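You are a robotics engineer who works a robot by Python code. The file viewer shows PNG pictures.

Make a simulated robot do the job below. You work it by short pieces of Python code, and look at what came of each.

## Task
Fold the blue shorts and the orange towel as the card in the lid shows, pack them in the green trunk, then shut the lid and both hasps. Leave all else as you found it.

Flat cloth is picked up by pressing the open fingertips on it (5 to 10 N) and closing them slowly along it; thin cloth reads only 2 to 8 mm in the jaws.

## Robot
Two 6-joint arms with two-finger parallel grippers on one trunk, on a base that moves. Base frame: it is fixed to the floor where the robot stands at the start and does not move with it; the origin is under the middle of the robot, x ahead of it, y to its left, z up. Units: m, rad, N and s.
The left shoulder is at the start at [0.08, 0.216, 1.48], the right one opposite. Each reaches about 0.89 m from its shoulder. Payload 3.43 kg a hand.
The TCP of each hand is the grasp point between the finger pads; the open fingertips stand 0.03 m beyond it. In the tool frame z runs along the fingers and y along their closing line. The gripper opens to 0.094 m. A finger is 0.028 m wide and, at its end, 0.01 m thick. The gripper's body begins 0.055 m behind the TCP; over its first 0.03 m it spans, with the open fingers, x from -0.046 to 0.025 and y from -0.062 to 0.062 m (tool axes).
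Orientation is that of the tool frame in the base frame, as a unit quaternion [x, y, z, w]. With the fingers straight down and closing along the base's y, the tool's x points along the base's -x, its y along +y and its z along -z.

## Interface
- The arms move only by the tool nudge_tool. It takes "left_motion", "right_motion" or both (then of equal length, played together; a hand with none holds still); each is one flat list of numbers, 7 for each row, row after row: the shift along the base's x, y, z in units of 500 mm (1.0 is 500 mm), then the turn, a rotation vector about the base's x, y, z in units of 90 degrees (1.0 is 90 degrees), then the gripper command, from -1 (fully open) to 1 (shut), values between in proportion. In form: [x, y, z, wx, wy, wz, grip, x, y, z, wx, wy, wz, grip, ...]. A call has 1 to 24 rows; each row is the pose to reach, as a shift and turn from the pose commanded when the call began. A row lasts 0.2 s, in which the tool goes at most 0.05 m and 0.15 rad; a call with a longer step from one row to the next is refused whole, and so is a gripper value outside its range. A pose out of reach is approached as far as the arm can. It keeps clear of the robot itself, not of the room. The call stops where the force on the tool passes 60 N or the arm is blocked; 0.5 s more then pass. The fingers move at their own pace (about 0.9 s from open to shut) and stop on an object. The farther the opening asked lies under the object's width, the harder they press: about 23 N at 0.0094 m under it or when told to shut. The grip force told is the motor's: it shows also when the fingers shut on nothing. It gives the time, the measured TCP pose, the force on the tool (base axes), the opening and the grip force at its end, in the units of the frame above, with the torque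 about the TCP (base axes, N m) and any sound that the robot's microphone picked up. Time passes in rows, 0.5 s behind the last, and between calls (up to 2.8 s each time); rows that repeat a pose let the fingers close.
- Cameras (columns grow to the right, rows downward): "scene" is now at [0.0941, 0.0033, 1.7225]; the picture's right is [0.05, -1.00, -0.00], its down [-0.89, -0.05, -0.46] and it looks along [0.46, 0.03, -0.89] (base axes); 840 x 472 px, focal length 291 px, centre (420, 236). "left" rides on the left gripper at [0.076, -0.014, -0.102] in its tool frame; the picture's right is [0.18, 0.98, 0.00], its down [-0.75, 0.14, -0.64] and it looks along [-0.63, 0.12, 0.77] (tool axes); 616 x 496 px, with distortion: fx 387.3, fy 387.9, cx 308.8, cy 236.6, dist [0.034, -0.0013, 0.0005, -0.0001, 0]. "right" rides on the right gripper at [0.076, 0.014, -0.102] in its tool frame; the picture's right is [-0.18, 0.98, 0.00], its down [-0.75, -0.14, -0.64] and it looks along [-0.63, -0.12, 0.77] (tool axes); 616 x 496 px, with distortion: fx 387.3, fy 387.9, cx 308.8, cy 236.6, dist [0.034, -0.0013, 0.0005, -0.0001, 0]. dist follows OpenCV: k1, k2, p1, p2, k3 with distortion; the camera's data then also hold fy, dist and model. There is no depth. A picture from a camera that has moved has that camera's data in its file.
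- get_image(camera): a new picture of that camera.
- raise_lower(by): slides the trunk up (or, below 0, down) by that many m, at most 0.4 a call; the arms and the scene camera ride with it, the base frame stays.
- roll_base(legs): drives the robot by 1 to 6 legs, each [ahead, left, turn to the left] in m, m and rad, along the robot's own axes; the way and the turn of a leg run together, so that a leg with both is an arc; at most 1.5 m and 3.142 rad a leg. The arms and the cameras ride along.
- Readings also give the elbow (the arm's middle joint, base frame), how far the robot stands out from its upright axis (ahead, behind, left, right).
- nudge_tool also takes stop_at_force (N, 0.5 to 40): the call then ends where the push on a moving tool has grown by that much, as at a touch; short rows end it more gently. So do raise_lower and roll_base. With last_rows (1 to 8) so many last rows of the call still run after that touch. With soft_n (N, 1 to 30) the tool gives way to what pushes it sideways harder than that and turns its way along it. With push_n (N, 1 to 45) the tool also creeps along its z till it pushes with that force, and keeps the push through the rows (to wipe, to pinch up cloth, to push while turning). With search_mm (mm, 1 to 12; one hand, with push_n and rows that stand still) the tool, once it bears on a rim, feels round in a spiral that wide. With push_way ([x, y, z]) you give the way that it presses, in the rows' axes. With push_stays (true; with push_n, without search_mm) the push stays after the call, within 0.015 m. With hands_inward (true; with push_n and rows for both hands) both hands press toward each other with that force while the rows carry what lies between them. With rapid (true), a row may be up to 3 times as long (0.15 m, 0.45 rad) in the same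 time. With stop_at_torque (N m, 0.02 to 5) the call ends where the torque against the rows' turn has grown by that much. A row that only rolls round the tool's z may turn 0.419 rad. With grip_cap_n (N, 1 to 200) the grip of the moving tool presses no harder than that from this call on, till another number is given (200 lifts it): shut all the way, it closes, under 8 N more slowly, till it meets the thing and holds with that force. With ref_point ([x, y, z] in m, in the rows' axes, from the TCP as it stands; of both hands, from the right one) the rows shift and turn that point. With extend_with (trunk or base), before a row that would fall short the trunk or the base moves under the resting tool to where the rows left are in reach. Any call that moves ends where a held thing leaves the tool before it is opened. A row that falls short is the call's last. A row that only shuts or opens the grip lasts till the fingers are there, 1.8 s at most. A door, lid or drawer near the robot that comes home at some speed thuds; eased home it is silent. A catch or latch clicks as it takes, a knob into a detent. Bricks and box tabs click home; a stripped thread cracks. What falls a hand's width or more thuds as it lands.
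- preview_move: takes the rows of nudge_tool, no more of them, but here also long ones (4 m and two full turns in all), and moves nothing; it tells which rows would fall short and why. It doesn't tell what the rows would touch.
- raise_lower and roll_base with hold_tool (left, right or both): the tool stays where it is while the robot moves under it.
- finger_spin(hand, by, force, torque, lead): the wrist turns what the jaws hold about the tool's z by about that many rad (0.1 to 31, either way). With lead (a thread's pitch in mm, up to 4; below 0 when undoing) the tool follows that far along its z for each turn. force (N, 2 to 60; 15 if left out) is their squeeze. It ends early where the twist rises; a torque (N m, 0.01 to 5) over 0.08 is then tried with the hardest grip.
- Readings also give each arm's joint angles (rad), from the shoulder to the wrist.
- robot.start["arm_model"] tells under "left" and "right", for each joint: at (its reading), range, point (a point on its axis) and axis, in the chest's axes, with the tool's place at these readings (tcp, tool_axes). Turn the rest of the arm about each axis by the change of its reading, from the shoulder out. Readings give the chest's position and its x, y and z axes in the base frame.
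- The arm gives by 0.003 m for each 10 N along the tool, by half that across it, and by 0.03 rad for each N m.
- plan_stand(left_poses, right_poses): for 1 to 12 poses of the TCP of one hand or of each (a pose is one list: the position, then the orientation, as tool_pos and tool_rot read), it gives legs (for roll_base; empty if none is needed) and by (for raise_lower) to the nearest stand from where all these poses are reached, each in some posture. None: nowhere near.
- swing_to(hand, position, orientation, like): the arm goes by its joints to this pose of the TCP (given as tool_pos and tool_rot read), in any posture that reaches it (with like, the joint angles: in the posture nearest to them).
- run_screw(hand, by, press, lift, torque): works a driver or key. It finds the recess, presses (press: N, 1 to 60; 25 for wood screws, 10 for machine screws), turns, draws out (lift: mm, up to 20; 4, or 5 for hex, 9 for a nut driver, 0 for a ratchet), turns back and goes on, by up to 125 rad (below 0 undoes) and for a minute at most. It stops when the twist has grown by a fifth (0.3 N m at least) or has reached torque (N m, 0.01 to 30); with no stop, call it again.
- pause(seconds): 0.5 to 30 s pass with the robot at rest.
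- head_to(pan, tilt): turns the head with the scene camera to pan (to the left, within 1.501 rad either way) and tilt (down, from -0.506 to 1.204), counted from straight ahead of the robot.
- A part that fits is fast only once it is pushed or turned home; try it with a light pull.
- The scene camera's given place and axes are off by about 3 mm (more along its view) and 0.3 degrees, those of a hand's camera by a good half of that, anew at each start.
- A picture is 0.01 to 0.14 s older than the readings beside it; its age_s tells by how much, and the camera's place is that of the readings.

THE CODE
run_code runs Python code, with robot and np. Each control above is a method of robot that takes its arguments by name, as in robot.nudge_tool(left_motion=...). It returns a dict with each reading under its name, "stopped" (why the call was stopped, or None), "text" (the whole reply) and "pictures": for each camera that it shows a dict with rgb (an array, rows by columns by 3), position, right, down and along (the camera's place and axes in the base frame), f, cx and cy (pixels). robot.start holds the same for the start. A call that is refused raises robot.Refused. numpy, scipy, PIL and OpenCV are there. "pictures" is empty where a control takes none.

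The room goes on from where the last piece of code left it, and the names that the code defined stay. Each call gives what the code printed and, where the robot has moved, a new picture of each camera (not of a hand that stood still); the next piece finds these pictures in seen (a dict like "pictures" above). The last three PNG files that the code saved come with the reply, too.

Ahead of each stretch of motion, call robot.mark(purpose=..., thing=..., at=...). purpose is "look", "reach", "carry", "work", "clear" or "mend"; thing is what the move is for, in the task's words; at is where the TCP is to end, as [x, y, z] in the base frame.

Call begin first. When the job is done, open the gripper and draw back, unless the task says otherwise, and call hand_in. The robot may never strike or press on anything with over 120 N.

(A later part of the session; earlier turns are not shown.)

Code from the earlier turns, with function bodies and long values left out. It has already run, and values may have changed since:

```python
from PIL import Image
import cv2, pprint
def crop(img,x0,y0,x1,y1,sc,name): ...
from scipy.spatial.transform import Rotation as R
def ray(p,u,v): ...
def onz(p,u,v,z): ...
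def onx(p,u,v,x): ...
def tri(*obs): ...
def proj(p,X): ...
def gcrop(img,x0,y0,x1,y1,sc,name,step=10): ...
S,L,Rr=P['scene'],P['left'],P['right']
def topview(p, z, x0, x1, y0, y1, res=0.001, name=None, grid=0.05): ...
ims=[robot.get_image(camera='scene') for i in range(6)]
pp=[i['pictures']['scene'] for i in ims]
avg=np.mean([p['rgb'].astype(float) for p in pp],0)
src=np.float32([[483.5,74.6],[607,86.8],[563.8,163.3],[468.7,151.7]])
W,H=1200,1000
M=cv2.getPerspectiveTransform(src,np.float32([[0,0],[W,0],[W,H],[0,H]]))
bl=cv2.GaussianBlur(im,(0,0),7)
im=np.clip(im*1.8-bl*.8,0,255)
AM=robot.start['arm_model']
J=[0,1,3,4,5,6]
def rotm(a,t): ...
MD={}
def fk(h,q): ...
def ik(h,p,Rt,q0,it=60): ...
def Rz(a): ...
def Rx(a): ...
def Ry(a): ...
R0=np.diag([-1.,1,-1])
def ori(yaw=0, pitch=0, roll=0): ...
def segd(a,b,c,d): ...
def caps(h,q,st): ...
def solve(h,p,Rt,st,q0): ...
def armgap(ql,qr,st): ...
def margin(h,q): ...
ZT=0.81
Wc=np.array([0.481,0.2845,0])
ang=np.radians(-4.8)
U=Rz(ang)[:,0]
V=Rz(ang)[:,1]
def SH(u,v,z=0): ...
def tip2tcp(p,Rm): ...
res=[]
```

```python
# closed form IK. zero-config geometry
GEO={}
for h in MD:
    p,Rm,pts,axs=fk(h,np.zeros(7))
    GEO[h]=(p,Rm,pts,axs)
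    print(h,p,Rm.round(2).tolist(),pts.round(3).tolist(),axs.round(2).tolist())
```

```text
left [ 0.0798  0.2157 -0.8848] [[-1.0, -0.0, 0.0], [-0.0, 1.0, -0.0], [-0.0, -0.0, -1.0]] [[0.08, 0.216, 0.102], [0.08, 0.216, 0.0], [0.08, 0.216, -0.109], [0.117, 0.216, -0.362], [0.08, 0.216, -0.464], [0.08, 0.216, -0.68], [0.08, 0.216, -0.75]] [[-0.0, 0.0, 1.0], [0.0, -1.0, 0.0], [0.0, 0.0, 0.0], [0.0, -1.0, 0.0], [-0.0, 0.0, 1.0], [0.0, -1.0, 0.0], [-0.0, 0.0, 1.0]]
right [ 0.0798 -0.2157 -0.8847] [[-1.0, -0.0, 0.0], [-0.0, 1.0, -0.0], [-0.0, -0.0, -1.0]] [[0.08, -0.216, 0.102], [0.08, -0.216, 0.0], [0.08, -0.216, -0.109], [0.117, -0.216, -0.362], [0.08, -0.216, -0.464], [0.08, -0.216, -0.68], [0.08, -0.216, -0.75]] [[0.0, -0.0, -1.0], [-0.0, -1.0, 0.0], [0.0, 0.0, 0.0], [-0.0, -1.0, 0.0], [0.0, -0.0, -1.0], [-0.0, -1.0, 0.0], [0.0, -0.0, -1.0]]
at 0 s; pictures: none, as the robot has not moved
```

```python
import math
L1=math.hypot(.037,.3624);A1=math.atan2(.037,.3624);L2=math.hypot(.037,.3176);A2=math.atan2(.037,.3176)
def aik(h,p,Rt,st):
    """all solutions (q, margin) ; base-frame pose, st=(x,y,heading,chest z)"""
    s=1 if h=='left' else -1
    B=Rz(st[2]);p=B.T@(np.array(p)-np.array([st[0],st[1],st[3]]));Rt=B.T@Rt
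    w=p-0.205*Rt[:,2]-np.array([.0798,s*.2157,0])
    out=[];rg=MD[h]['rng']
    d=np.linalg.norm(w)
    if d>L1+L2-1e-4 or d<0.1:return out
    c=math.acos((d*d-L1*L1-L2*L2)/(2*L1*L2));q3=c+A1+A2
    be=math.atan2(L2*math.sin(c),L1+L2*math.cos(c))
    for fl in(0,1):
        yaw=math.atan2(w[1],w[0]);r=math.hypot(w[0],w[1])
        if fl: yaw=yaw-math.pi*np.sign(yaw);r=-r
        q1=math.atan2(r,-w[2])-be-A1
        M=(Rz(yaw)@Ry(-(q1+q3))).T@Rt@R0.T
        for sg in(1,-1):
            b=sg*math.acos(max(-1,min(1,M[2,2])))
            a=math.atan2(sg*M[1,2],sg*M[0,2]);g=math.atan2(sg*M[2,1],-sg*M[2,0])
            q=np.array([s*yaw,q1,0,q3,s*a,-b,s*g])
            mg=np.min(np.minimum(q-rg[:,0],rg[:,1]-q)[J])
            if mg>0:out.append((q,min(mg,(L1+L2-d)*10)))
    return out
def best(h,p,Rt,st,qref=None):
    o=aik(h,p,Rt,st)
    if qref is None:qref=np.array([0,.3,0,1.5,0,-1.5,0])
    if not o:return None,-1
    return min(o,key=lambda a:np.abs(a[0]-qref).sum())
print(best('left',[0.4608,-0.0037,0.9876],R0,(0,0,0,1.4796)),best('right',[0.40,-0.36,1.0],R0,(0,0,0,1.4796)))
res=[]
import time;t0=time.time()
for far in('left','right'):
  near='right' if far=='left' else 'left'
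  for by in np.arange(-0.15,0.66,0.1):
   for hd in(np.array([-0.06,-.3,-.55,-.8]) if far=='left' else np.array([-0.06,.2,.45,.7])):
    for cz in(1.2,1.27,1.34,1.4):
     for pf,pn in((45,0),(45,20),(30,20),(55,20),(45,35)):
      st=(0.21+0.055*by,by,hd,cz);gap=(9,);mg=9;Q=[]
      Rf=ori(-4.8,pf,0);Rn=ori(-4.8,pn,0)
      for th in np.linspace(0,np.pi,5):
        qf,m1=best(far,tip2tcp(SH(.42,.28*np.cos(th),.2*np.sin(th)),Rf),Rf,st)
        qn,m2=best(near,tip2tcp(SH(.04,.165*np.cos(th),.12*np.sin(th)),Rn),Rn,st)
        mg=min(mg,m1,m2)
        if mg<0:break
        Q.append({far:qf,near:qn})
      if mg>0:
        gap=min(armgap(q['left'],q['right'],st) for q in Q)
        res.append((far,np.round(st,2).tolist(),pf,pn,round(float(gap[0]),3),gap[1:],round(float(mg),2)))
print(time.time()-t0,len(res))
for r in sorted(res,key=lambda r:-r[4])[:25]:print(r)
```

```text
(array([-0.5225,  0.2477,  0.    ,  1.6128,  0.    , -1.8605,  0.5225]), np.float64(0.14663608720731447)) (array([ 0.4234,  0.0181,  0.    ,  1.9445, -0.    , -1.9626, -0.4234]), np.float64(0.04456174402637414))
1.1294047832489014 86
('right', [0.22, 0.15, 0.7, 1.27], 45, 35, -0.029, ('body', 'fore'), 0.08)
('left', [0.22, 0.25, -0.8, 1.34], 30, 20, -0.059, ('upper', 'body'), 0.09)
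('right', [0.23, 0.35, 0.7, 1.34], 30, 20, -0.06, ('body', 'upper'), 0.09)
('right', [0.23, 0.45, 0.7, 1.34], 30, 20, -0.06, ('body', 'upper'), 0.03)
('left', [0.23, 0.35, -0.55, 1.27], 45, 35, -0.061, ('upper', 'wrist'), 0.01)
('right', [0.22, 0.25, 0.7, 1.4], 30, 20, -0.063, ('fore', 'upper'), 0.08)
('left', [0.22, 0.15, -0.55, 1.27], 45, 35, -0.064, ('upper', 'body'), 0.08)
('left', [0.23, 0.35, -0.8, 1.4], 30, 20, -0.064, ('upper', 'fore'), 0.02)
('right', [0.22, 0.25, 0.45, 1.27], 45, 35, -0.064, ('body', 'fore'), 0.03)
('right', [0.23, 0.35, 0.7, 1.4], 45, 20, -0.064, ('fore', 'upper'), 0.15)
('left', [0.22, 0.25, -0.8, 1.27], 45, 35, -0.065, ('upper', 'body'), 0.08)
('left', [0.22, 0.25, -0.8, 1.4], 45, 20, -0.066, ('upper', 'fore'), 0.17)
('left', [0.23, 0.35, -0.8, 1.4], 45, 35, -0.066, ('upper', 'wrist'), 0.03)
('right', [0.23, 0.35, 0.7, 1.27], 45, 35, -0.066, ('body', 'upper'), 0.06)
('left', [0.22, 0.25, -0.8, 1.4], 45, 35, -0.068, ('upper', 'body'), 0.08)
('right', [0.23, 0.45, 0.45, 1.27], 45, 35, -0.068, ('body', 'upper'), 0.1)
('left', [0.22, 0.25, -0.8, 1.4], 30, 20, -0.069, ('upper', 'body'), 0.17)
('right', [0.23, 0.35, 0.7, 1.4], 30, 20, -0.069, ('body', 'upper'), 0.15)
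('right', [0.23, 0.35, 0.7, 1.4], 55, 20, -0.069, ('fore', 'upper'), 0.15)
('right', [0.23, 0.35, 0.7, 1.4], 45, 35, -0.069, ('body', 'upper'), 0.06)
('right', [0.22, 0.25, 0.7, 1.4], 45, 35, -0.07, ('wrist', 'upper'), 0.09)
('right', [0.23, 0.45, 0.2, 1.4], 30, 20, -0.07, ('fore', 'upper'), 0.0)
('left', [0.22, 0.15, -0.3, 1.34], 30, 20, -0.072, ('upper', 'wrist'), 0.02)
('left', [0.22, 0.15, -0.55, 1.34], 30, 20, -0.072, ('upper', 'fore'), 0.08)
('right', [0.23, 0.45, 0.45, 1.34], 30, 20, -0.072, ('fore', 'upper'), 0.1)
at 0 s; pictures: none, as the robot has not moved
```

```python
def pose(p,Rm):return list(map(float,p))+list(map(float,R.from_matrix(Rm).as_quat()))
for x in (0.8,0.9,0.96):
    r=robot.plan_stand(left_poses=[pose([x,0.2,0.84],R0)])
    print(x,r['text'] if isinstance(r,dict) else r)
r=robot.plan_stand(left_poses=[pose(SH(.43,.28,.03),R0),pose(SH(.43,-.28,.03),R0)],right_poses=[pose(SH(.03,.16,.03),R0),pose(SH(.03,-.16,.03),R0)]);print(r)
print('leg foot',onz(S,327,305,0),onz(S,322,300,0))
gcrop(S['rgb'],150,200,450,380,4,'a.png',step=10)
gcrop(S['rgb'],450,250,750,400,4,'b.png',step=10)
```

```text
0.8 legs: [[0.225, 0.0, 0.0]]
by: -0.2
0.9 legs: [[0.3, 0.0, 0.0], [0.0, 0.0, -0.262]]
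by: -0.2
0.96 legs: [[0.3, 0.0, 0.0], [0.0, 0.0, -0.262]]
by: -0.2
{'stopped': None, 'text': 'legs: None\nby: None', 'legs': None, 'by': None, 'pictures': {}}
leg foot [0.4997 0.5797 0.    ] [0.5279 0.6157 0.    ]
at 0 s; pictures: scene, a.png, b.png
```

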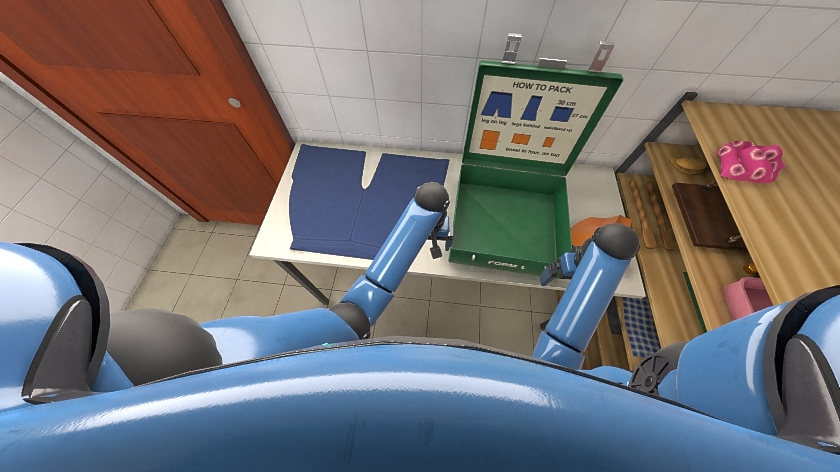

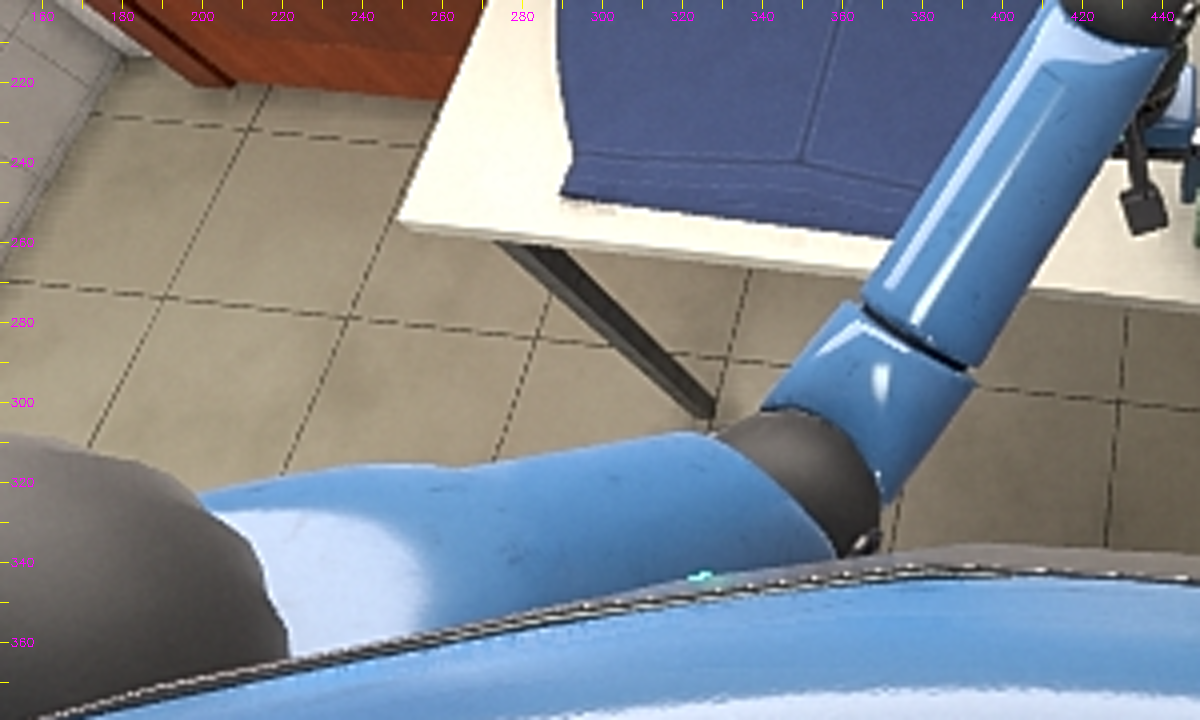

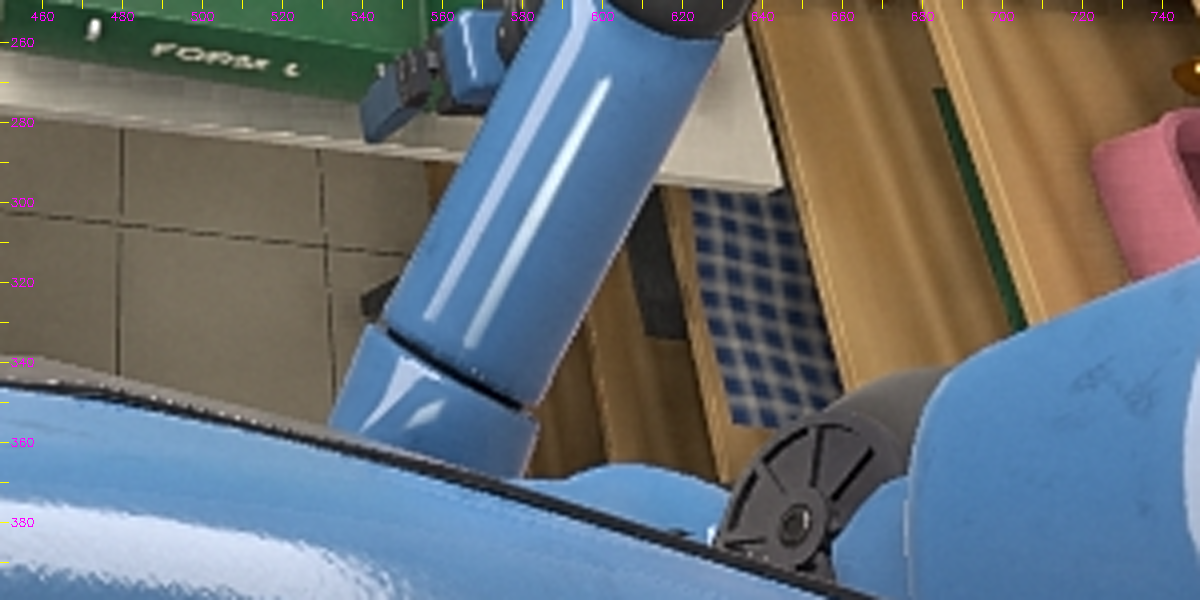

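```python
for p in ([1.0,0.2,0.84],[1.05,0.2,0.84],[1.15,0.2,0.84],[1.3,0.2,0.84],[0.95,0.55,0.84],[0.3,1.3,0.84],[-1.2,0.2,0.84],[0.96,0.0,0.84]):
    r=robot.plan_stand(left_poses=[pose(p,R0)])
    print(p,r['legs'],r['by'])
print([m for m in dir(robot) if not m.startswith('_')])
```

```text
[1.0, 0.2, 0.84] [[0.3, 0.15, 0.0], [0.0, 0.0, -0.262]] -0.3
[1.05, 0.2, 0.84] [[0.3, 0.0, 0.0], [0.0, 0.0, -0.262]] -0.3
[1.15, 0.2, 0.84] None None
[1.3, 0.2, 0.84] None None
[0.95, 0.55, 0.84] [[0.3, 0.3, 0.0], [0.0, 0.0, -0.524]] -0.2
[0.3, 1.3, 0.84] [[0.15, 0.6, 0.0]] -0.2
[-1.2, 0.2, 0.84] None None
[0.96, 0.0, 0.84] [[0.225, 0.0, 0.0], [0.0, 0.0, -1.047]] -0.2
['Refused', 'start']
at 0 s; pictures: scene
```

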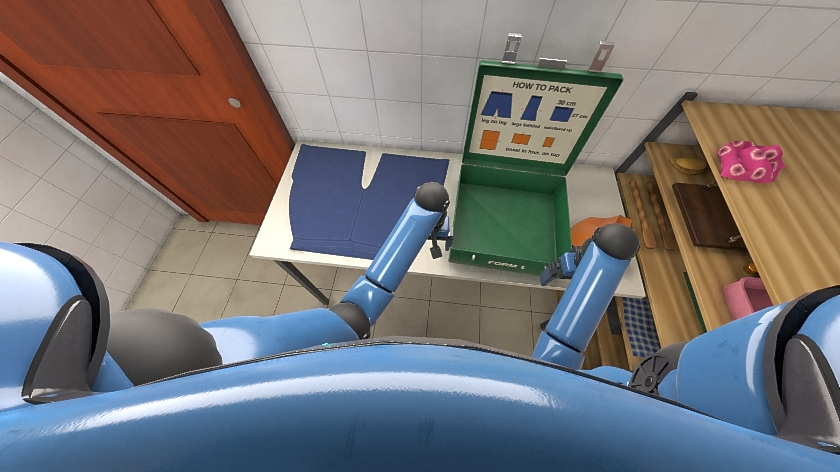

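```python
def caps(h,q,st):
    p,Rm,pts,_=fk(h,q);B=Rz(st[2]);o=np.array([st[0],st[1],st[3]])
    w=lambda x:B@x+o
    T=lambda x:w(p+Rm@np.array(x))
    cy=-0.014 if h=='left' else 0.014
    A=np.array([w(pts[1]),w(pts[3]),w(pts[5]),T([-.01,-.04,-.075]),T([.03,cy,-.11]),T([0,0,-.05])])
    Bb=np.array([w(pts[3]),w(pts[5]),T([0,0,-.11]),T([-.01,.04,-.075]),T([.078,cy,-.108]),T([0,0,.01])])
    t=np.linspace(0,1,8)[None,:,None]
    return (A[:,None]+(Bb-A)[:,None]*t).reshape(-1,3)
RAD=np.repeat([.055,.043,.042,.033,.022,.02],8);NM=np.repeat(['upper','fore','wrist','body','cam','fing'],8)
def gap2(cl,cr):
    D=np.linalg.norm(cl[:,None]-cr[None],axis=2)-RAD[:,None]-RAD[None]
    i,j=np.unravel_index(D.argmin(),D.shape);return D[i,j],NM[i],NM[j]
# room
TA=np.radians(-6.1);TO=np.array([0.479,-0.072,ZT])   # trunk front-left-bottom corner
def TK(a,b,z=0):return TO+Rz(TA)@np.array([a,-b,z])  # a: depth, b: to the right
TD,TW,TH=0.34,0.364,0.11
def boxd(Pt,lo,hi):
    d=np.maximum(np.maximum(np.array(lo)-Pt,Pt-np.array(hi)),0);return np.linalg.norm(d,axis=1)
LIDOPEN=True
def roomgap(c,fing=False):
    n=48 if fing else 40
    c=c[:n];r=RAD[:n]
    t=(c-np.array([0.4335,0,0]))@Rz(np.radians(-3.15))
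    k=(c-TO)@Rz(TA)
    ds={'table':boxd(t,[0,-.705,.78],[.54,.615,ZT])+np.where(NM[:n]=='fing',1,0),'wall':0.555-t[:,0],
        'tkL':boxd(k,[0,-.004,0],[TD,0,TH]),'tkR':boxd(k,[0,-TW,0],[TD,-TW+.004,TH]),'tkF':boxd(k,[0,-TW,0],[.004,0,TH]),'tkB':boxd(k,[TD-.004,-TW,0],[TD,0,TH]),
        'shelf':t[:,1]+0.73}
    if LIDOPEN:ds['lid']=boxd(k,[TD-.01,-TW,TH],[TD+.08,0,TH+.42])
    return min((float((d-r).min()),nm,NM[(d-r).argmin()]) for nm,d in ds.items())
def bodygap(c,st):
    l=(c[8:]-np.array([st[0],st[1],st[3]]))@Rz(st[2])
    return float((boxd(l,[-.2,-.12,-.3],[.12,.12,.2])-RAD[8:]).min())
def evalpose(st,PL,PR,ql=None,qr=None):
    ql,m1=best('left',PL[0],PL[1],st,ql);qr,m2=best('right',PR[0],PR[1],st,qr)
    if min(m1,m2)<0:return -1,None
    cl,cr=caps('left',ql,st),caps('right',qr,st)
    g=gap2(cl,cr);a=roomgap(cl);b=roomgap(cr);bd=min(bodygap(cl,st),bodygap(cr,st))
    return min(g[0],a[0]+.02,b[0]+.02,bd,m1*.3,m2*.3),dict(g=g,a=a,b=b,bd=bd,m=(m1,m2),ql=ql,qr=qr)
def edgex(y):return 0.4335+0.055*y
def opt(far,side,n=2500,seed=0,hdfix=None):
    rs=np.random.RandomState(seed);sg=1 if far=='right' else -1
    lo=np.array([.16,-.2,-.1,1.15,-10,-20,-20,-20]);hi=np.array([.4,.5,.9,1.5,50,50,20,20])
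    def f(x):
        st=(edgex(x[1])-x[0],x[1],sg*x[2],x[3]);v=9;inf=[]
        if math.hypot(st[0]-.51,st[1]-.58)<.37:return -1,None
        for s in side:
            Rf=ori(-4.8+x[6]*s,x[4]);Rn=ori(-4.8+x[7]*s,x[5]);zf=(1-s*s)*.2
            Pf=(tip2tcp(SH(.43,.28*s,zf),Rf),Rf);Pn=(tip2tcp(SH(.035,.165*s,zf*.6),Rn),Rn)
            e,i=evalpose(st,*( (Pf,Pn) if far=='left' else (Pn,Pf)));v=min(v,e);inf.append(i)
            if v<=-1:break
        return v,inf
    bx,bv=None,-2
    for i in range(n):
        x=rs.uniform(lo,hi) if(i<n*.5 or bv<=-1) else np.clip(bx+rs.randn(8)*(hi-lo)*rs.choice([.02,.08]),lo,hi)
        v,inf=f(x)
        if v>bv:bx,bv,bi=x,v,inf
    return bv,bx,bi
t0=time.time()
for far in('left','right'):
    for side in([1,0,-1],[1],[-1]):
        v,x,i=opt(far,side);print(far,side,round(v,3),x.round(2))
print(time.time()-t0)
```

```text
left [1, 0, -1] -0.023 [ 0.29  0.34  0.77  1.32 29.21 29.92  5.07 18.91]
left [1] 0.062 [  0.3    0.46   0.33   1.43  33.76  50.   -19.08  13.48]
left [-1] 0.053 [  0.23   0.05   0.17   1.45  40.32  41.38  20.   -20.  ]
right [1, 0, -1] 0.031 [ 0.2   0.25  0.89  1.47 40.46 50.    5.9  20.  ]
right [1] 0.077 [ 0.16  0.27  0.78  1.47 29.42 36.75 10.36 10.05]
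right [-1] 0.053 [ 0.2  -0.18  0.67  1.41 40.36 11.57 20.    0.52]
9.652277946472168
at 0 s; pictures: none, as the robot has not moved
```

```python
def bodygap(c,st):
    l=(c[8:]-np.array([st[0],st[1],st[3]]))@Rz(st[2])
    a=(boxd(l,[-.2,-.13,-.3],[.125,.13,.2])-RAD[8:]).min()
    b=(boxd(l,[-.25,-.1,-1.5],[.1,.1,0])-RAD[8:]).min()
    return float(min(a,b))
def opt2(far,n=4000,seed=0,dmin=.21,shift=0):
    rs=np.random.RandomState(seed);sg=1 if far=='right' else -1
    lo=np.array([dmin,-.2,.2,1.2,10,10,-20,-20,-20,-25,-25]);hi=np.array([.4,.45,1.3,1.48,48,48,45,45,20,25,25])
    def f(x):
        v=9;inf=[]
        for s in(1,-1,0,.7,-.7):
            y=x[1]+shift*s/2;st=(edgex(y)-x[0],y,sg*x[2],x[3])
            if math.hypot(st[0]-.51,st[1]-.58)<.37:return -1,None
            w=(s+1)/2
            Rf=ori(-4.8+x[8]*s,x[4]*w+x[5]*(1-w));Rn=ori(-4.8+x[9]*w+x[10]*(1-w),x[6]*w+x[7]*(1-w));zf=math.sqrt(1-s*s)*.2
            Pf=(tip2tcp(SH(.43,.28*s,zf),Rf),Rf);Pn=(tip2tcp(SH(.035,.165*s,zf*.6),Rn),Rn)
            e,i=evalpose(st,*( (Pf,Pn) if far=='left' else (Pn,Pf)));v=min(v,e);inf.append(i)
            if v<=-1:break
        return v,inf
    bx,bv=None,-2
    for i in range(n):
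        x=rs.uniform(lo,hi) if(i<n*.3 or bv<=-1) else np.clip(bx+rs.randn(len(lo))*(hi-lo)*rs.choice([.01,.03,.1]),lo,hi)
        v,inf=f(x)
        if v>bv:bx,bv,bi=x,v,inf
    return bv,bx,bi
for far,sh in(('right',0),('right',0),('left',0),('right',.25),('left',.25)):
    v,x,i=opt2(far,seed=np.random.randint(999),shift=sh);print(far,sh,round(v,3),x.round(2))
    for k in i[:3]:print('    ',np.round(k['g'][0],3),k['g'][1:],round(k['a'][0],3),k['a'][1:],round(k['b'][0],3),k['b'][1:],round(k['bd'],3),np.round(k['m'],2))
```

```text
right 0 -0.043 [  0.23   0.18   1.01   1.37  47.18  20.11  44.08  42.23  -3.22 -19.49
   8.54]
     0.172 (np.str_('body'), np.str_('fore')) 0.05 ('table', np.str_('body')) 0.015 ('table', np.str_('cam')) 0.042 [0.88 0.14]
     0.051 (np.str_('wrist'), np.str_('upper')) 0.052 ('table', np.str_('body')) 0.01 ('lid', np.str_('body')) -0.043 [0.11 0.46]
     0.036 (np.str_('body'), np.str_('upper')) 0.166 ('table', np.str_('cam')) 0.109 ('wall', np.str_('body')) -0.024 [0.44 0.27]
right 0 -0.043 [  0.26   0.19   1.28   1.36  47.23  12.42  -4.57  41.28 -19.59   0.12
  -1.7 ]
     -0.013 (np.str_('fore'), np.str_('fore')) 0.071 ('table', np.str_('body')) 0.016 ('table', np.str_('cam')) 0.032 [0.39 0.16]
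     0.098 (np.str_('wrist'), np.str_('upper')) 0.053 ('table', np.str_('body')) 0.01 ('lid', np.str_('body')) -0.043 [0.09 0.07]
     -0.03 (np.str_('body'), np.str_('upper')) 0.19 ('table', np.str_('body')) 0.103 ('wall', np.str_('body')) -0.039 [0.25 0.19]
left 0 -0.017 [  0.31   0.45   0.83   1.26  28.07  48.    33.58  39.56  20.    25.
 -23.15]
     -0.006 (np.str_('upper'), np.str_('body')) 0.063 ('table', np.str_('cam')) 0.06 ('table', np.str_('body')) -0.017 [0.52 0.6 ]
     0.13 (np.str_('upper'), np.str_('fore')) 0.013 ('table', np.str_('cam')) 0.054 ('table', np.str_('body')) 0.018 [0.   0.56]
     0.028 (np.str_('upper'), np.str_('body')) 0.116 ('wall', np.str_('body')) 0.177 ('table', np.str_('body')) -0.006 [0.24 0.24]
right 0.25 0.041 [  0.34  -0.01   1.3    1.33  44.98  39.07  36.55  10.76  15.85 -17.17
 -24.49]
     0.139 (np.str_('body'), np.str_('fore')) 0.058 ('table', np.str_('body')) 0.021 ('table', np.str_('cam')) 0.067 [0.46 0.14]
     0.086 (np.str_('body'), np.str_('fore')) 0.072 ('table', np.str_('body')) 0.022 ('tkF', np.str_('upper')) 0.041 [0.35 0.84]
     0.057 (np.str_('body'), np.str_('upper')) 0.187 ('table', np.str_('body')) 0.122 ('wall', np.str_('body')) 0.06 [0.36 0.47]
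left 0.25 0.028 [ 0.4   0.45  0.74  1.23 14.7  47.71 17.89 43.94 18.59  6.85 25.  ]
     0.085 (np.str_('upper'), np.str_('fore')) 0.057 ('wall', np.str_('body')) 0.07 ('table', np.str_('body')) 0.028 [0.25 0.27]
     0.093 (np.str_('upper'), np.str_('body')) 0.013 ('table', np.str_('cam')) 0.05 ('table', np.str_('body')) 0.028 [0.15 0.69]
     0.034 (np.str_('upper'), np.str_('body')) 0.105 ('wall', np.str_('body')) 0.182 ('table', np.str_('body')) 0.044 [0.34 0.13]
at 0 s; pictures: none, as the robot has not moved
```

```python
last=robot.start
def cur(h):
    return np.array(last[h+'_tool_pos'],float),R.from_quat(last[h+'_tool_rot']).as_matrix()
def row(p0,Rm0,p,Rm,g):
    return list((np.array(p)-p0)/0.5)+list(R.from_matrix(Rm@Rm0.T).as_rotvec()/(np.pi/2))+[g]
def prev(**kw):
    a={}
    for h,ps in kw.items():
        p0,Rm0=cur(h);a[h+'_motion']=[float(x) for p,Rm in ps for x in row(p0,Rm0,p,Rm,-1)]
    return robot.preview_move(**a)
r=prev(left=[([x,0.0,0.9],ori(0,0)) for x in(0.35,.3,.25,.2,.15,.1,.05,0,-.05,-.1)]);print(r['text'])
r=prev(left=[([x,0.0,0.86],ori(0,45)) for x in(0.45,0.4,0.35,.3,.25,.2,.15,.1,.05)]);print(r['text'])
r=prev(left=[([x,0.0,1.0],ori(0,45)) for x in(0.5,0.45,0.4,0.35,.3,.25,.2,.15,.1,.05)]);print(r['text'])
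```

```text
left hand would fall short: row 5, 6, 7, 8, 9, 10 (row 5: the arm would meet the robot's body; short by 0.049 m and 0.0 rad; no clear posture reaches the last pose from here; it does with the base -0.3 m ahead and 0.0 to the left; with extend_with the robot looks for a place from which the rows are in reach)
left hand would fall short: row 4, 5, 6, 7, 8, 9 (row 4: the arm would meet the robot's body; short by 0.039 m and 0.0 rad; no clear posture reaches the last pose from here; it does with the base 0.0 m ahead and -0.2 to the left; with extend_with the robot looks for a place from which the rows are in reach)
left hand would fall short: row 5, 6, 7, 8, 9, 10 (row 5: the arm would meet the robot's body; short by 0.039 m and 0.0 rad; no clear posture reaches the last pose from here; it does with the base -0.3 m ahead and 0.0 to the left; with extend_with the robot looks for a place from which the rows are in reach)
at 0 s; pictures: scene
```

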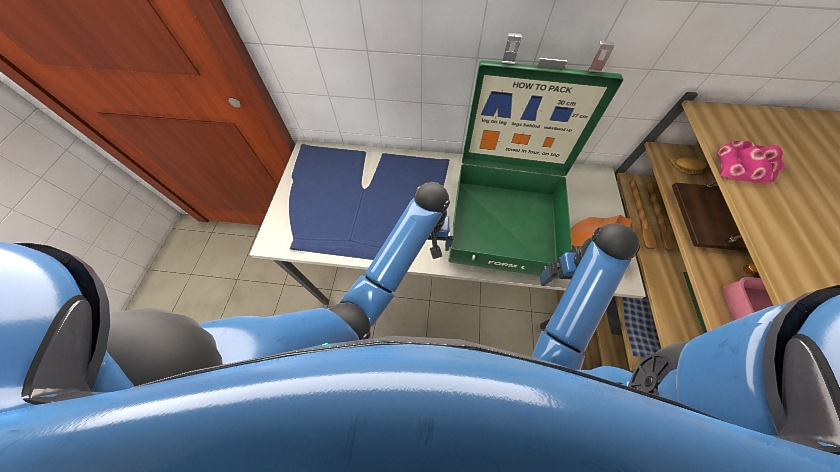

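```python
import re
def probe(az,z,pit=-45,r0=.36):
    d=np.array([math.cos(math.radians(az)),math.sin(math.radians(az)),0]);Rm=ori(az,pit)
    rs=np.arange(r0,-.01,-.02)
    r=prev(left=[(d*x+np.array([0,0,z]),Rm) for x in rs])
    m=re.search(r'\(row (\d+): ([^;]*); short by ([\d.]+) m and ([\d.]+)',r['text'])
    if not m:return r['text']
    k=int(m.group(1));return k,round(rs[k-1]+float(m.group(3)),3),m.group(2),m.group(4)
for az in(0,30,60,90):
    for z in(0.72,0.8,0.9,1.0):
        print(az,z,probe(az,z,-35))
```

```text
0 0.72 (1, np.float64(0.426), 'the arm is stretched', '0.14')
0 0.8 (13, np.float64(0.124), "the arm would meet the robot's body", '0.0')
0 0.9 (13, np.float64(0.124), "the arm would meet the robot's body", '0.0')
0 1.0 (1, np.float64(0.432), 'joint 5 at its end (1 is at the shoulder)', '0.436')
30 0.72 (12, np.float64(0.163), "the arm would meet the robot's body", '0.0')
30 0.8 (11, np.float64(0.165), "the arm would meet the robot's body", '0.0')
30 0.9 (1, np.float64(0.443), 'joint 5 at its end (1 is at the shoulder)', '0.262')
30 1.0 (1, np.float64(0.533), 'joint 5 at its end (1 is at the shoulder)', '0.576')
60 0.72 (6, np.float64(0.277), "the arm would meet the robot's body", '0.0')
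60 0.8 (3, np.float64(0.343), "the arm would meet the robot's body", '0.0')
60 0.9 (1, np.float64(0.477), 'joint 5 at its end (1 is at the shoulder)', '0.314')
60 1.0 (1, np.float64(0.665), 'joint 5 at its end (1 is at the shoulder)', '0.873')
90 0.72 (1, np.float64(0.649), "the arm would meet the robot's body", '0.75')
90 0.8 (1, np.float64(0.639), "the arm would meet the robot's body", '0.75')
90 0.9 (1, np.float64(0.63), "the arm would meet the robot's body", '0.768')
90 1.0 (1, np.float64(0.626), "the arm would meet the robot's body", '0.75')
at 0 s; pictures: scene
```

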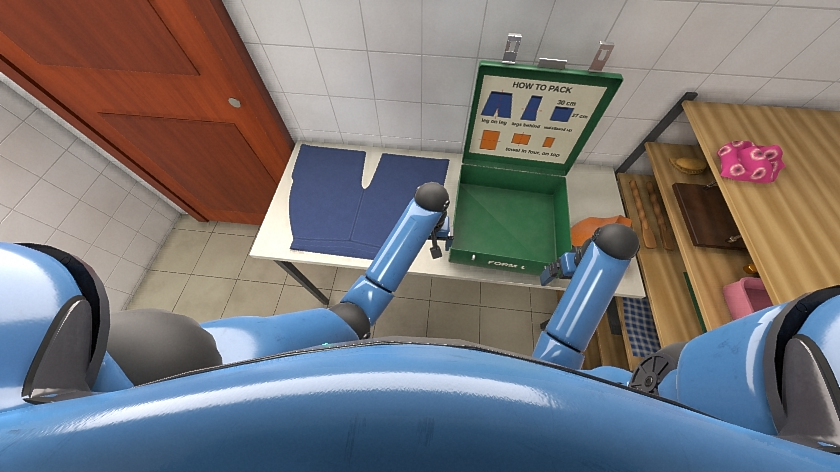

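```python
def bodygap(c,st):
    l=(c[8:]-np.array([st[0],st[1],st[3]]))@Rz(st[2])
    a=(boxd(l,[-.15,-.11,-.4],[.115,.11,.2])-RAD[8:]).min()
    b=(boxd(l,[-.2,-.08,-1.5],[.085,.08,0])-RAD[8:]).min()
    return float(min(a,b))
def opt3(far,n=3500,seed=0,dmin=.18,shift=0,hmax=.9,hmin=0):
    rs=np.random.RandomState(seed);sg=1 if far=='right' else -1
    lo=np.array([dmin,-.2,hmin,1.25,10,10,-15,-15,-10,-15,-15]);hi=np.array([.4,.45,hmax,1.48,42,42,35,35,10,15,15])
    k=shift/2
    # (far v, near v, far z, near z, base side)
    W=[(.28,.165,0,0,1),(-.28,-.165,0,0,-1),(k*1.2,k*.9,.14,.1,1),(-k*1.2,-k*.9,.14,.1,-1)]
    def f(x):
        v=9;inf=[]
        for vf,vn,zf,zn,s in W:
            y=x[1]+k*s;st=(edgex(y)-x[0],y,sg*x[2],x[3])
            if math.hypot(st[0]-.51,st[1]-.58)<.37:return -1,None
            w=(s+1)/2 if zf==0 else .5
            Rf=ori(-4.8+x[8]*(2*w-1),x[4]*w+x[5]*(1-w));Rn=ori(-4.8+x[9]*w+x[10]*(1-w),x[6]*w+x[7]*(1-w))
            Pf=(tip2tcp(SH(.43,vf,zf),Rf),Rf);Pn=(tip2tcp(SH(.04,vn,zn),Rn),Rn)
            e,i=evalpose(st,*( (Pf,Pn) if far=='left' else (Pn,Pf)));v=min(v,e);inf.append(i)
            if v<=-1:break
        return v,inf
    bx,bv=None,-2
    for i in range(n):
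        x=rs.uniform(lo,hi) if(i<n*.3 or bv<=-1) else np.clip(bx+rs.randn(len(lo))*(hi-lo)*rs.choice([.01,.03,.1]),lo,hi)
        v,inf=f(x)
        if v>bv:bx,bv,bi=x,v,inf
    return bv,bx,bi
for far,sh,hm in(('right',0,1.3),('right',.28,.4),('right',.28,.8),('right',.28,1.1),('left',.28,.4),('left',.28,.8)):
    v,x,i=opt3(far,seed=1,shift=sh,hmax=hm);print(far,sh,round(v,3),x.round(2))
    if i:
      for k in i[:4]:print('    ',np.round(k['g'][0],3),*k['g'][1:],round(k['a'][0],3),*k['a'][1:],round(k['b'][0],3),*k['b'][1:],round(k['bd'],3),np.round(k['m'],2))
```

```text
right 0 -0.043 [  0.21   0.22   0.74   1.36  23.7   29.18  27.5   22.56   1.59  12.74
 -13.06]
     0.16 fore upper 0.065 table body 0.067 table body 0.012 [0.6  0.11]
     -0.04 wrist upper 0.068 table body 0.014 lid body -0.043 [0.33 0.75]
     0.022 body upper 0.167 table body 0.097 wall body -0.03 [0.32 0.26]
     0.022 body upper 0.167 table body 0.097 wall body -0.03 [0.32 0.26]
right 0.28 0.016 [ 0.21  0.11  0.36  1.33 40.32 14.19 24.29 11.55 10.    7.83 14.99]
     0.125 fore upper 0.067 table body 0.033 table cam 0.03 [0.33 0.07]
     0.147 body upper 0.072 table body 0.015 lid body 0.016 [0.27 0.43]
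     0.068 body upper 0.17 table body 0.094 wall body 0.016 [0.06 0.36]
     0.115 body upper 0.17 table body 0.058 tkL upper 0.026 [0.08 0.3 ]
right 0.28 0.04 [ 0.18 -0.03  0.8   1.31 41.12 28.75 20.31 35.   10.   -0.38 -3.99]
     0.15 body fore 0.069 table body 0.031 table cam 0.044 [0.37 0.14]
     0.209 body fore 0.059 table body 0.02 tkB body 0.042 [0.44 0.46]
     0.128 body upper 0.165 table body 0.106 wall body 0.04 [0.19 0.32]
     0.171 body fore 0.165 table body 0.031 tkL upper 0.047 [0.18 0.26]
right 0.28 0.039 [  0.18  -0.03   0.83   1.32  33.64  27.28  19.5   32.99  10.   -10.34
  -8.08]
     0.17 wrist fore 0.07 table body 0.05 table cam 0.042 [0.35 0.14]
     0.211 body fore 0.061 table body 0.019 lid body 0.04 [0.49 0.47]
     0.134 body upper 0.166 table body 0.099 wall body 0.039 [0.18 0.28]
     0.18 body fore 0.166 table body 0.038 tkL upper 0.045 [0.16 0.22]
left 0.28 -0.007 [ 0.29  0.3   0.17  1.34 23.33 42.   20.23 25.06  9.3   6.58 -9.23]
     0.072 upper fore 0.068 table body 0.069 table body -0.007 [0.32 0.41]
     0.062 upper fore 0.021 tkL body 0.066 table body -0.005 [0.   0.41]
     0.025 upper body 0.103 wall body 0.168 table body -0.003 [0.62 0.11]
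     -0.007 upper body 0.112 wall body 0.168 table body -0.007 [0.64 0.1 ]
left 0.28 0.004 [ 0.35  0.43  0.8   1.36 38.35 41.77 14.83 14.48  9.5  13.48  3.57]
     0.081 upper fore 0.038 table cam 0.071 table body 0.004 [0.74 0.56]
     0.055 upper fore 0.021 tkL body 0.071 table body 0.004 [0.02 0.53]
     0.048 fore body 0.114 wall body 0.171 table body 0.019 [0.73 0.25]
     0.004 upper body 0.122 lid body 0.171 table body 0.01 [0.74 0.24]
at 0 s; pictures: none, as the robot has not moved
```

```python
def probe2(y,z,Rm,r0=.44):
    rs=np.arange(r0,-.01,-.02)
    r=prev(left=[(np.array([x,y,z]),Rm) for x in rs])
    m=re.search(r'\(row (\d+): ([^;]*); short by ([\d.]+) m and ([\d.]+)',r['text'])
    if not m:return r['text']
    k=int(m.group(1));x=rs[k-1]+float(m.group(3))
    return k,round(x,3),'wrist',(np.array([x,y,z])-.205*Rm[:,2]).round(3),m.group(2),m.group(4)
for z in(0.70,0.74,0.78,0.82,0.86,0.95):
    print(z,probe2(0,z,ori(0,45)))
for z in(0.70,0.74,0.78,0.82,0.86,0.95):
    print(z,probe2(0,z,ori(0,0),.36))
for z in(0.70,0.78,0.86):
    print(z,probe2(0.1,z,ori(0,0),.36))
```

```text
0.7 (1, np.float64(0.46), 'wrist', array([0.315, 0.   , 0.845]), 'the arm is stretched', '0.052')
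0.74 (7, np.float64(0.339), 'wrist', array([0.194, 0.   , 0.885]), "the arm would meet the robot's body", '0.0')
0.78 (7, np.float64(0.339), 'wrist', array([0.194, 0.   , 0.925]), "the arm would meet the robot's body", '0.0')
0.82 (7, np.float64(0.339), 'wrist', array([0.194, 0.   , 0.965]), "the arm would meet the robot's body", '0.0')
0.86 (7, np.float64(0.339), 'wrist', array([0.194, 0.   , 1.005]), "the arm would meet the robot's body", '0.0')
0.95 (7, np.float64(0.339), 'wrist', array([0.194, 0.   , 1.095]), "the arm would meet the robot's body", '0.0')
0.7 (10, np.float64(0.199), 'wrist', array([0.199, 0.   , 0.905]), "the arm would meet the robot's body", '0.0')
0.74 (10, np.float64(0.199), 'wrist', array([0.199, 0.   , 0.945]), "the arm would meet the robot's body", '0.0')
0.78 (10, np.float64(0.199), 'wrist', array([0.199, 0.   , 0.985]), "the arm would meet the robot's body", '0.0')
0.82 (10, np.float64(0.199), 'wrist', array([0.199, 0.   , 1.025]), "the arm would meet the robot's body", '0.0')
0.86 (10, np.float64(0.199), 'wrist', array([0.199, 0.   , 1.065]), "the arm would meet the robot's body", '0.0')
0.95 (10, np.float64(0.199), 'wrist', array([0.199, 0.   , 1.155]), "the arm would meet the robot's body", '0.0')
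0.7 (10, np.float64(0.199), 'wrist', array([0.199, 0.1  , 0.905]), "the arm would meet the robot's body", '0.0')
0.78 (10, np.float64(0.199), 'wrist', array([0.199, 0.1  , 0.985]), "the arm would meet the robot's body", '0.0')
0.86 (10, np.float64(0.199), 'wrist', array([0.199, 0.1  , 1.065]), "the arm would meet the robot's body", '0.0')
at 0 s; pictures: scene
```

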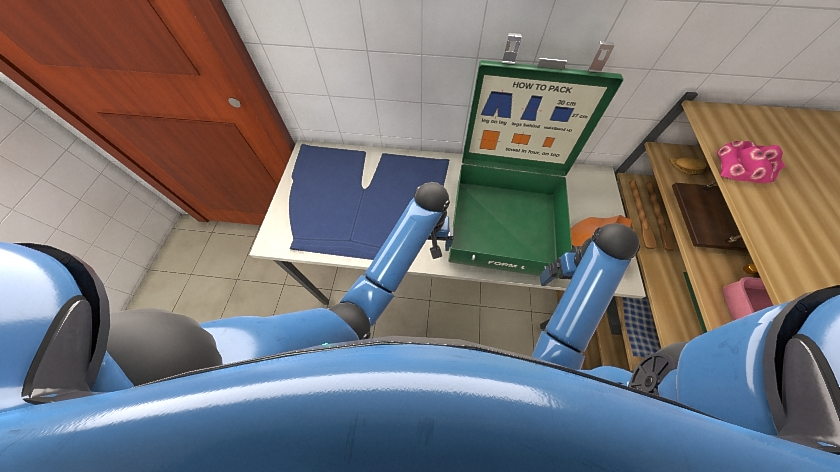

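```python
def bodygap(c,st):
    l=(c[8:]-np.array([st[0],st[1],st[3]]))@Rz(st[2])
    a=(boxd(l,[-.15,-.11,-.25],[.125,.11,.2])-RAD[8:]).min()
    b=(boxd(l,[-.2,-.11,-1.5],[.088,.11,0])-RAD[8:]).min()
    return float(min(a,b))
SA=dict(S);SA['rgb']=avg.astype(np.uint8)
def bluemask(im):
    f=im.astype(float);r,g,b=f[...,0],f[...,1],f[...,2]
    return (b-r>12)&(r<135)&(b<175)&(g-r<32)
tv=topview(SA,0.813,0.4,1.05,-0.15,0.65,0.001,None,grid=0)
mk=bluemask(tv);ii,jj=np.nonzero(mk);Pw=np.c_[1.05-ii*.001,0.65-jj*.001,0*ii]-Wc
uu,vv=Pw@U,Pw@V
for u in(0.005,.02,.04,.07,.1,.15,.2,.27,.33,.38,.43,.465):
    s=np.abs(uu-u)<.002;print(u,round(vv[s].max(),3),round(vv[s&(vv>-.33)].min(),3))
for v in(.3,.2,.15,.06,0,-.06,-.2,-.3):
    s=np.abs(vv-v)<.002;print('v',v,round(uu[s].min(),3),round(uu[s].max(),3))
w=onz(L,436,90,0.813)-Wc;print('waist R',w@U,w@V);w=onz(L,402,140,0.813)-Wc;print(w@U,w@V)
# trunk
for z in(0.91,0.92,0.93):print(z,'FLtop',onz(S,449.7,247.5,z),'FRtop',onz(Rr,222,237,z),'BLtop',onz(S,461,164.5,z),'BRtop',onz(S,565,177,z))
print('inner floor',onz(S,460,182.5,.813),onz(S,553,193.5,.813))
```

```text
0.005 0.193 -0.232
0.02 0.194 -0.238
0.04 0.196 -0.246
0.07 0.213 -0.257
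0.1 0.228 -0.271
0.15 0.249 -0.329
0.2 0.265 -0.328
0.27 0.277 -0.203
0.33 0.296 -0.222
0.38 0.301 -0.307
0.43 0.306 -0.311
0.465 0.309 -0.312
v 0.3 0.348 0.475
v 0.2 0.047 0.47
v 0.15 -0.002 0.47
v 0.06 -0.002 0.47
v 0 -0.002 0.285
v -0.06 -0.002 0.472
v -0.2 -0.064 0.471
v -0.3 0.118 0.475
waist R -0.0010839193422897072 -0.19625234156651866
0.040141514038150784 -0.20353783083584037
0.91 FLtop [ 0.4827 -0.0673  0.91  ] FRtop [ 0.4449 -0.4377  0.91  ] BLtop [ 0.8173 -0.1058  0.91  ] BRtop [ 0.7801 -0.4715  0.91  ]
0.92 FLtop [ 0.4779 -0.0665  0.92  ] FRtop [ 0.4372 -0.4332  0.92  ] BLtop [ 0.8084 -0.1044  0.92  ] BRtop [ 0.7717 -0.4657  0.92  ]
0.93 FLtop [ 0.4732 -0.0656  0.93  ] FRtop [ 0.4295 -0.4288  0.93  ] BLtop [ 0.7995 -0.1031  0.93  ] BRtop [ 0.7632 -0.4598  0.93  ]
inner floor [ 0.8123 -0.1139  0.813 ] [ 0.779  -0.4684  0.813 ]
at 0 s; pictures: none, as the robot has not moved
```

```python
TA=np.radians(-6.2);TO=np.array([0.479,-0.068,ZT]);TD,TW,TH=0.336,0.368,0.106
def opt4(n=5000,seed=0,shift=.28,dmin=.2,hmax=.8,pfm=32,pnm=22):
    rs=np.random.RandomState(seed)
    lo=np.array([dmin,-.2,0.3,1.25,10,10,-15,-15]);hi=np.array([.4,.45,hmax,1.48,42,pfm,30,pnm])
    k=shift/2
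    W=[(.29,.17,0,0,1),(-.273,-.163,0,0,-1),(k*1.1,k*.75,.13,.08,1),(-k*.9,-k*1.25+.06,.13,.08,-1)]
    def f(x):
        v=9;inf=[]
        for vf,vn,zf,zn,s in W:
            y=x[1]+k*s;st=(edgex(y)-x[0],y,x[2],x[3])
            w=(s+1)/2 if zf==0 else .5
            Rf=ori(-4.8,x[4]*w+x[5]*(1-w));Rn=ori(-4.8,x[6]*w+x[7]*(1-w))
            Pf=(tip2tcp(SH(.425,vf,zf),Rf),Rf);Pn=(tip2tcp(SH(.04,vn,zn),Rn),Rn)
            e,i=evalpose(st,Pn,Pf);v=min(v,e);inf.append(i)
            if v<=-1:break
        return v,inf
    bx,bv=None,-2
    for i in range(n):
        x=rs.uniform(lo,hi) if(i<n*.3 or bv<=-1) else np.clip(bx+rs.randn(len(lo))*(hi-lo)*rs.choice([.01,.03,.1]),lo,hi)
        v,inf=f(x)
        if v>bv:bx,bv,bi=x,v,inf
    return bv,bx,bi
for sh,hm in((.24,.8),(.24,.95),(.28,.8),(.28,.95)):
    v,x,i=opt4(seed=1,shift=sh,hmax=hm);print(sh,round(v,3),x.round(3))
    for k in i[:4]:print('    ',np.round(k['g'][0],3),*k['g'][1:],round(k['a'][0],3),*k['a'][1:],round(k['b'][0],3),*k['b'][1:],round(k['bd'],3),np.round(k['m'],2))
```

```text
0.24 0.027 [ 0.204  0.039  0.8    1.325 39.169 15.945 18.033 13.522]
     0.126 fore upper 0.07 table body 0.036 table cam 0.045 [0.39 0.09]
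     0.14 body upper 0.072 table body 0.015 lid body 0.027 [0.31 0.38]
     0.075 body upper 0.151 table body 0.1 wall body 0.027 [0.1  0.25]
     0.129 body upper 0.151 table body 0.048 tkL upper 0.042 [0.09 0.24]
0.24 0.032 [ 0.257  0.09   0.95   1.383 33.835 10.57   5.991 -4.737]
     0.068 fore upper 0.073 table body 0.05 table cam 0.04 [0.43 0.11]
     0.089 fore upper 0.071 table body 0.015 lid body 0.032 [0.28 0.5 ]
     0.032 body upper 0.152 table body 0.091 wall body 0.032 [0.11 0.35]
     0.083 body upper 0.152 table body 0.098 wall body 0.047 [0.11 0.34]
0.28 0.033 [ 0.2    0.032  0.754  1.323 34.537 11.486 19.554 19.302]
     0.135 fore upper 0.07 table body 0.048 table cam 0.046 [0.42 0.11]
     0.168 body upper 0.07 table body 0.015 lid body 0.034 [0.43 0.32]
     0.088 body upper 0.15 table body 0.092 wall body 0.033 [0.16 0.2 ]
     0.137 body upper 0.15 table body 0.056 tkL upper 0.044 [0.15 0.19]
0.28 0.035 [ 0.263  0.07   0.946  1.372 33.094 13.21   6.332  0.43 ]
     0.065 fore upper 0.073 table body 0.051 table cam 0.042 [0.4  0.12]
     0.12 fore upper 0.072 table body 0.015 lid body 0.035 [0.31 0.52]
     0.035 body upper 0.153 table body 0.092 wall body 0.035 [0.12 0.36]
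     0.086 body upper 0.153 table body 0.094 tkL upper 0.05 [0.12 0.34]
at 0 s; pictures: none, as the robot has not moved
```

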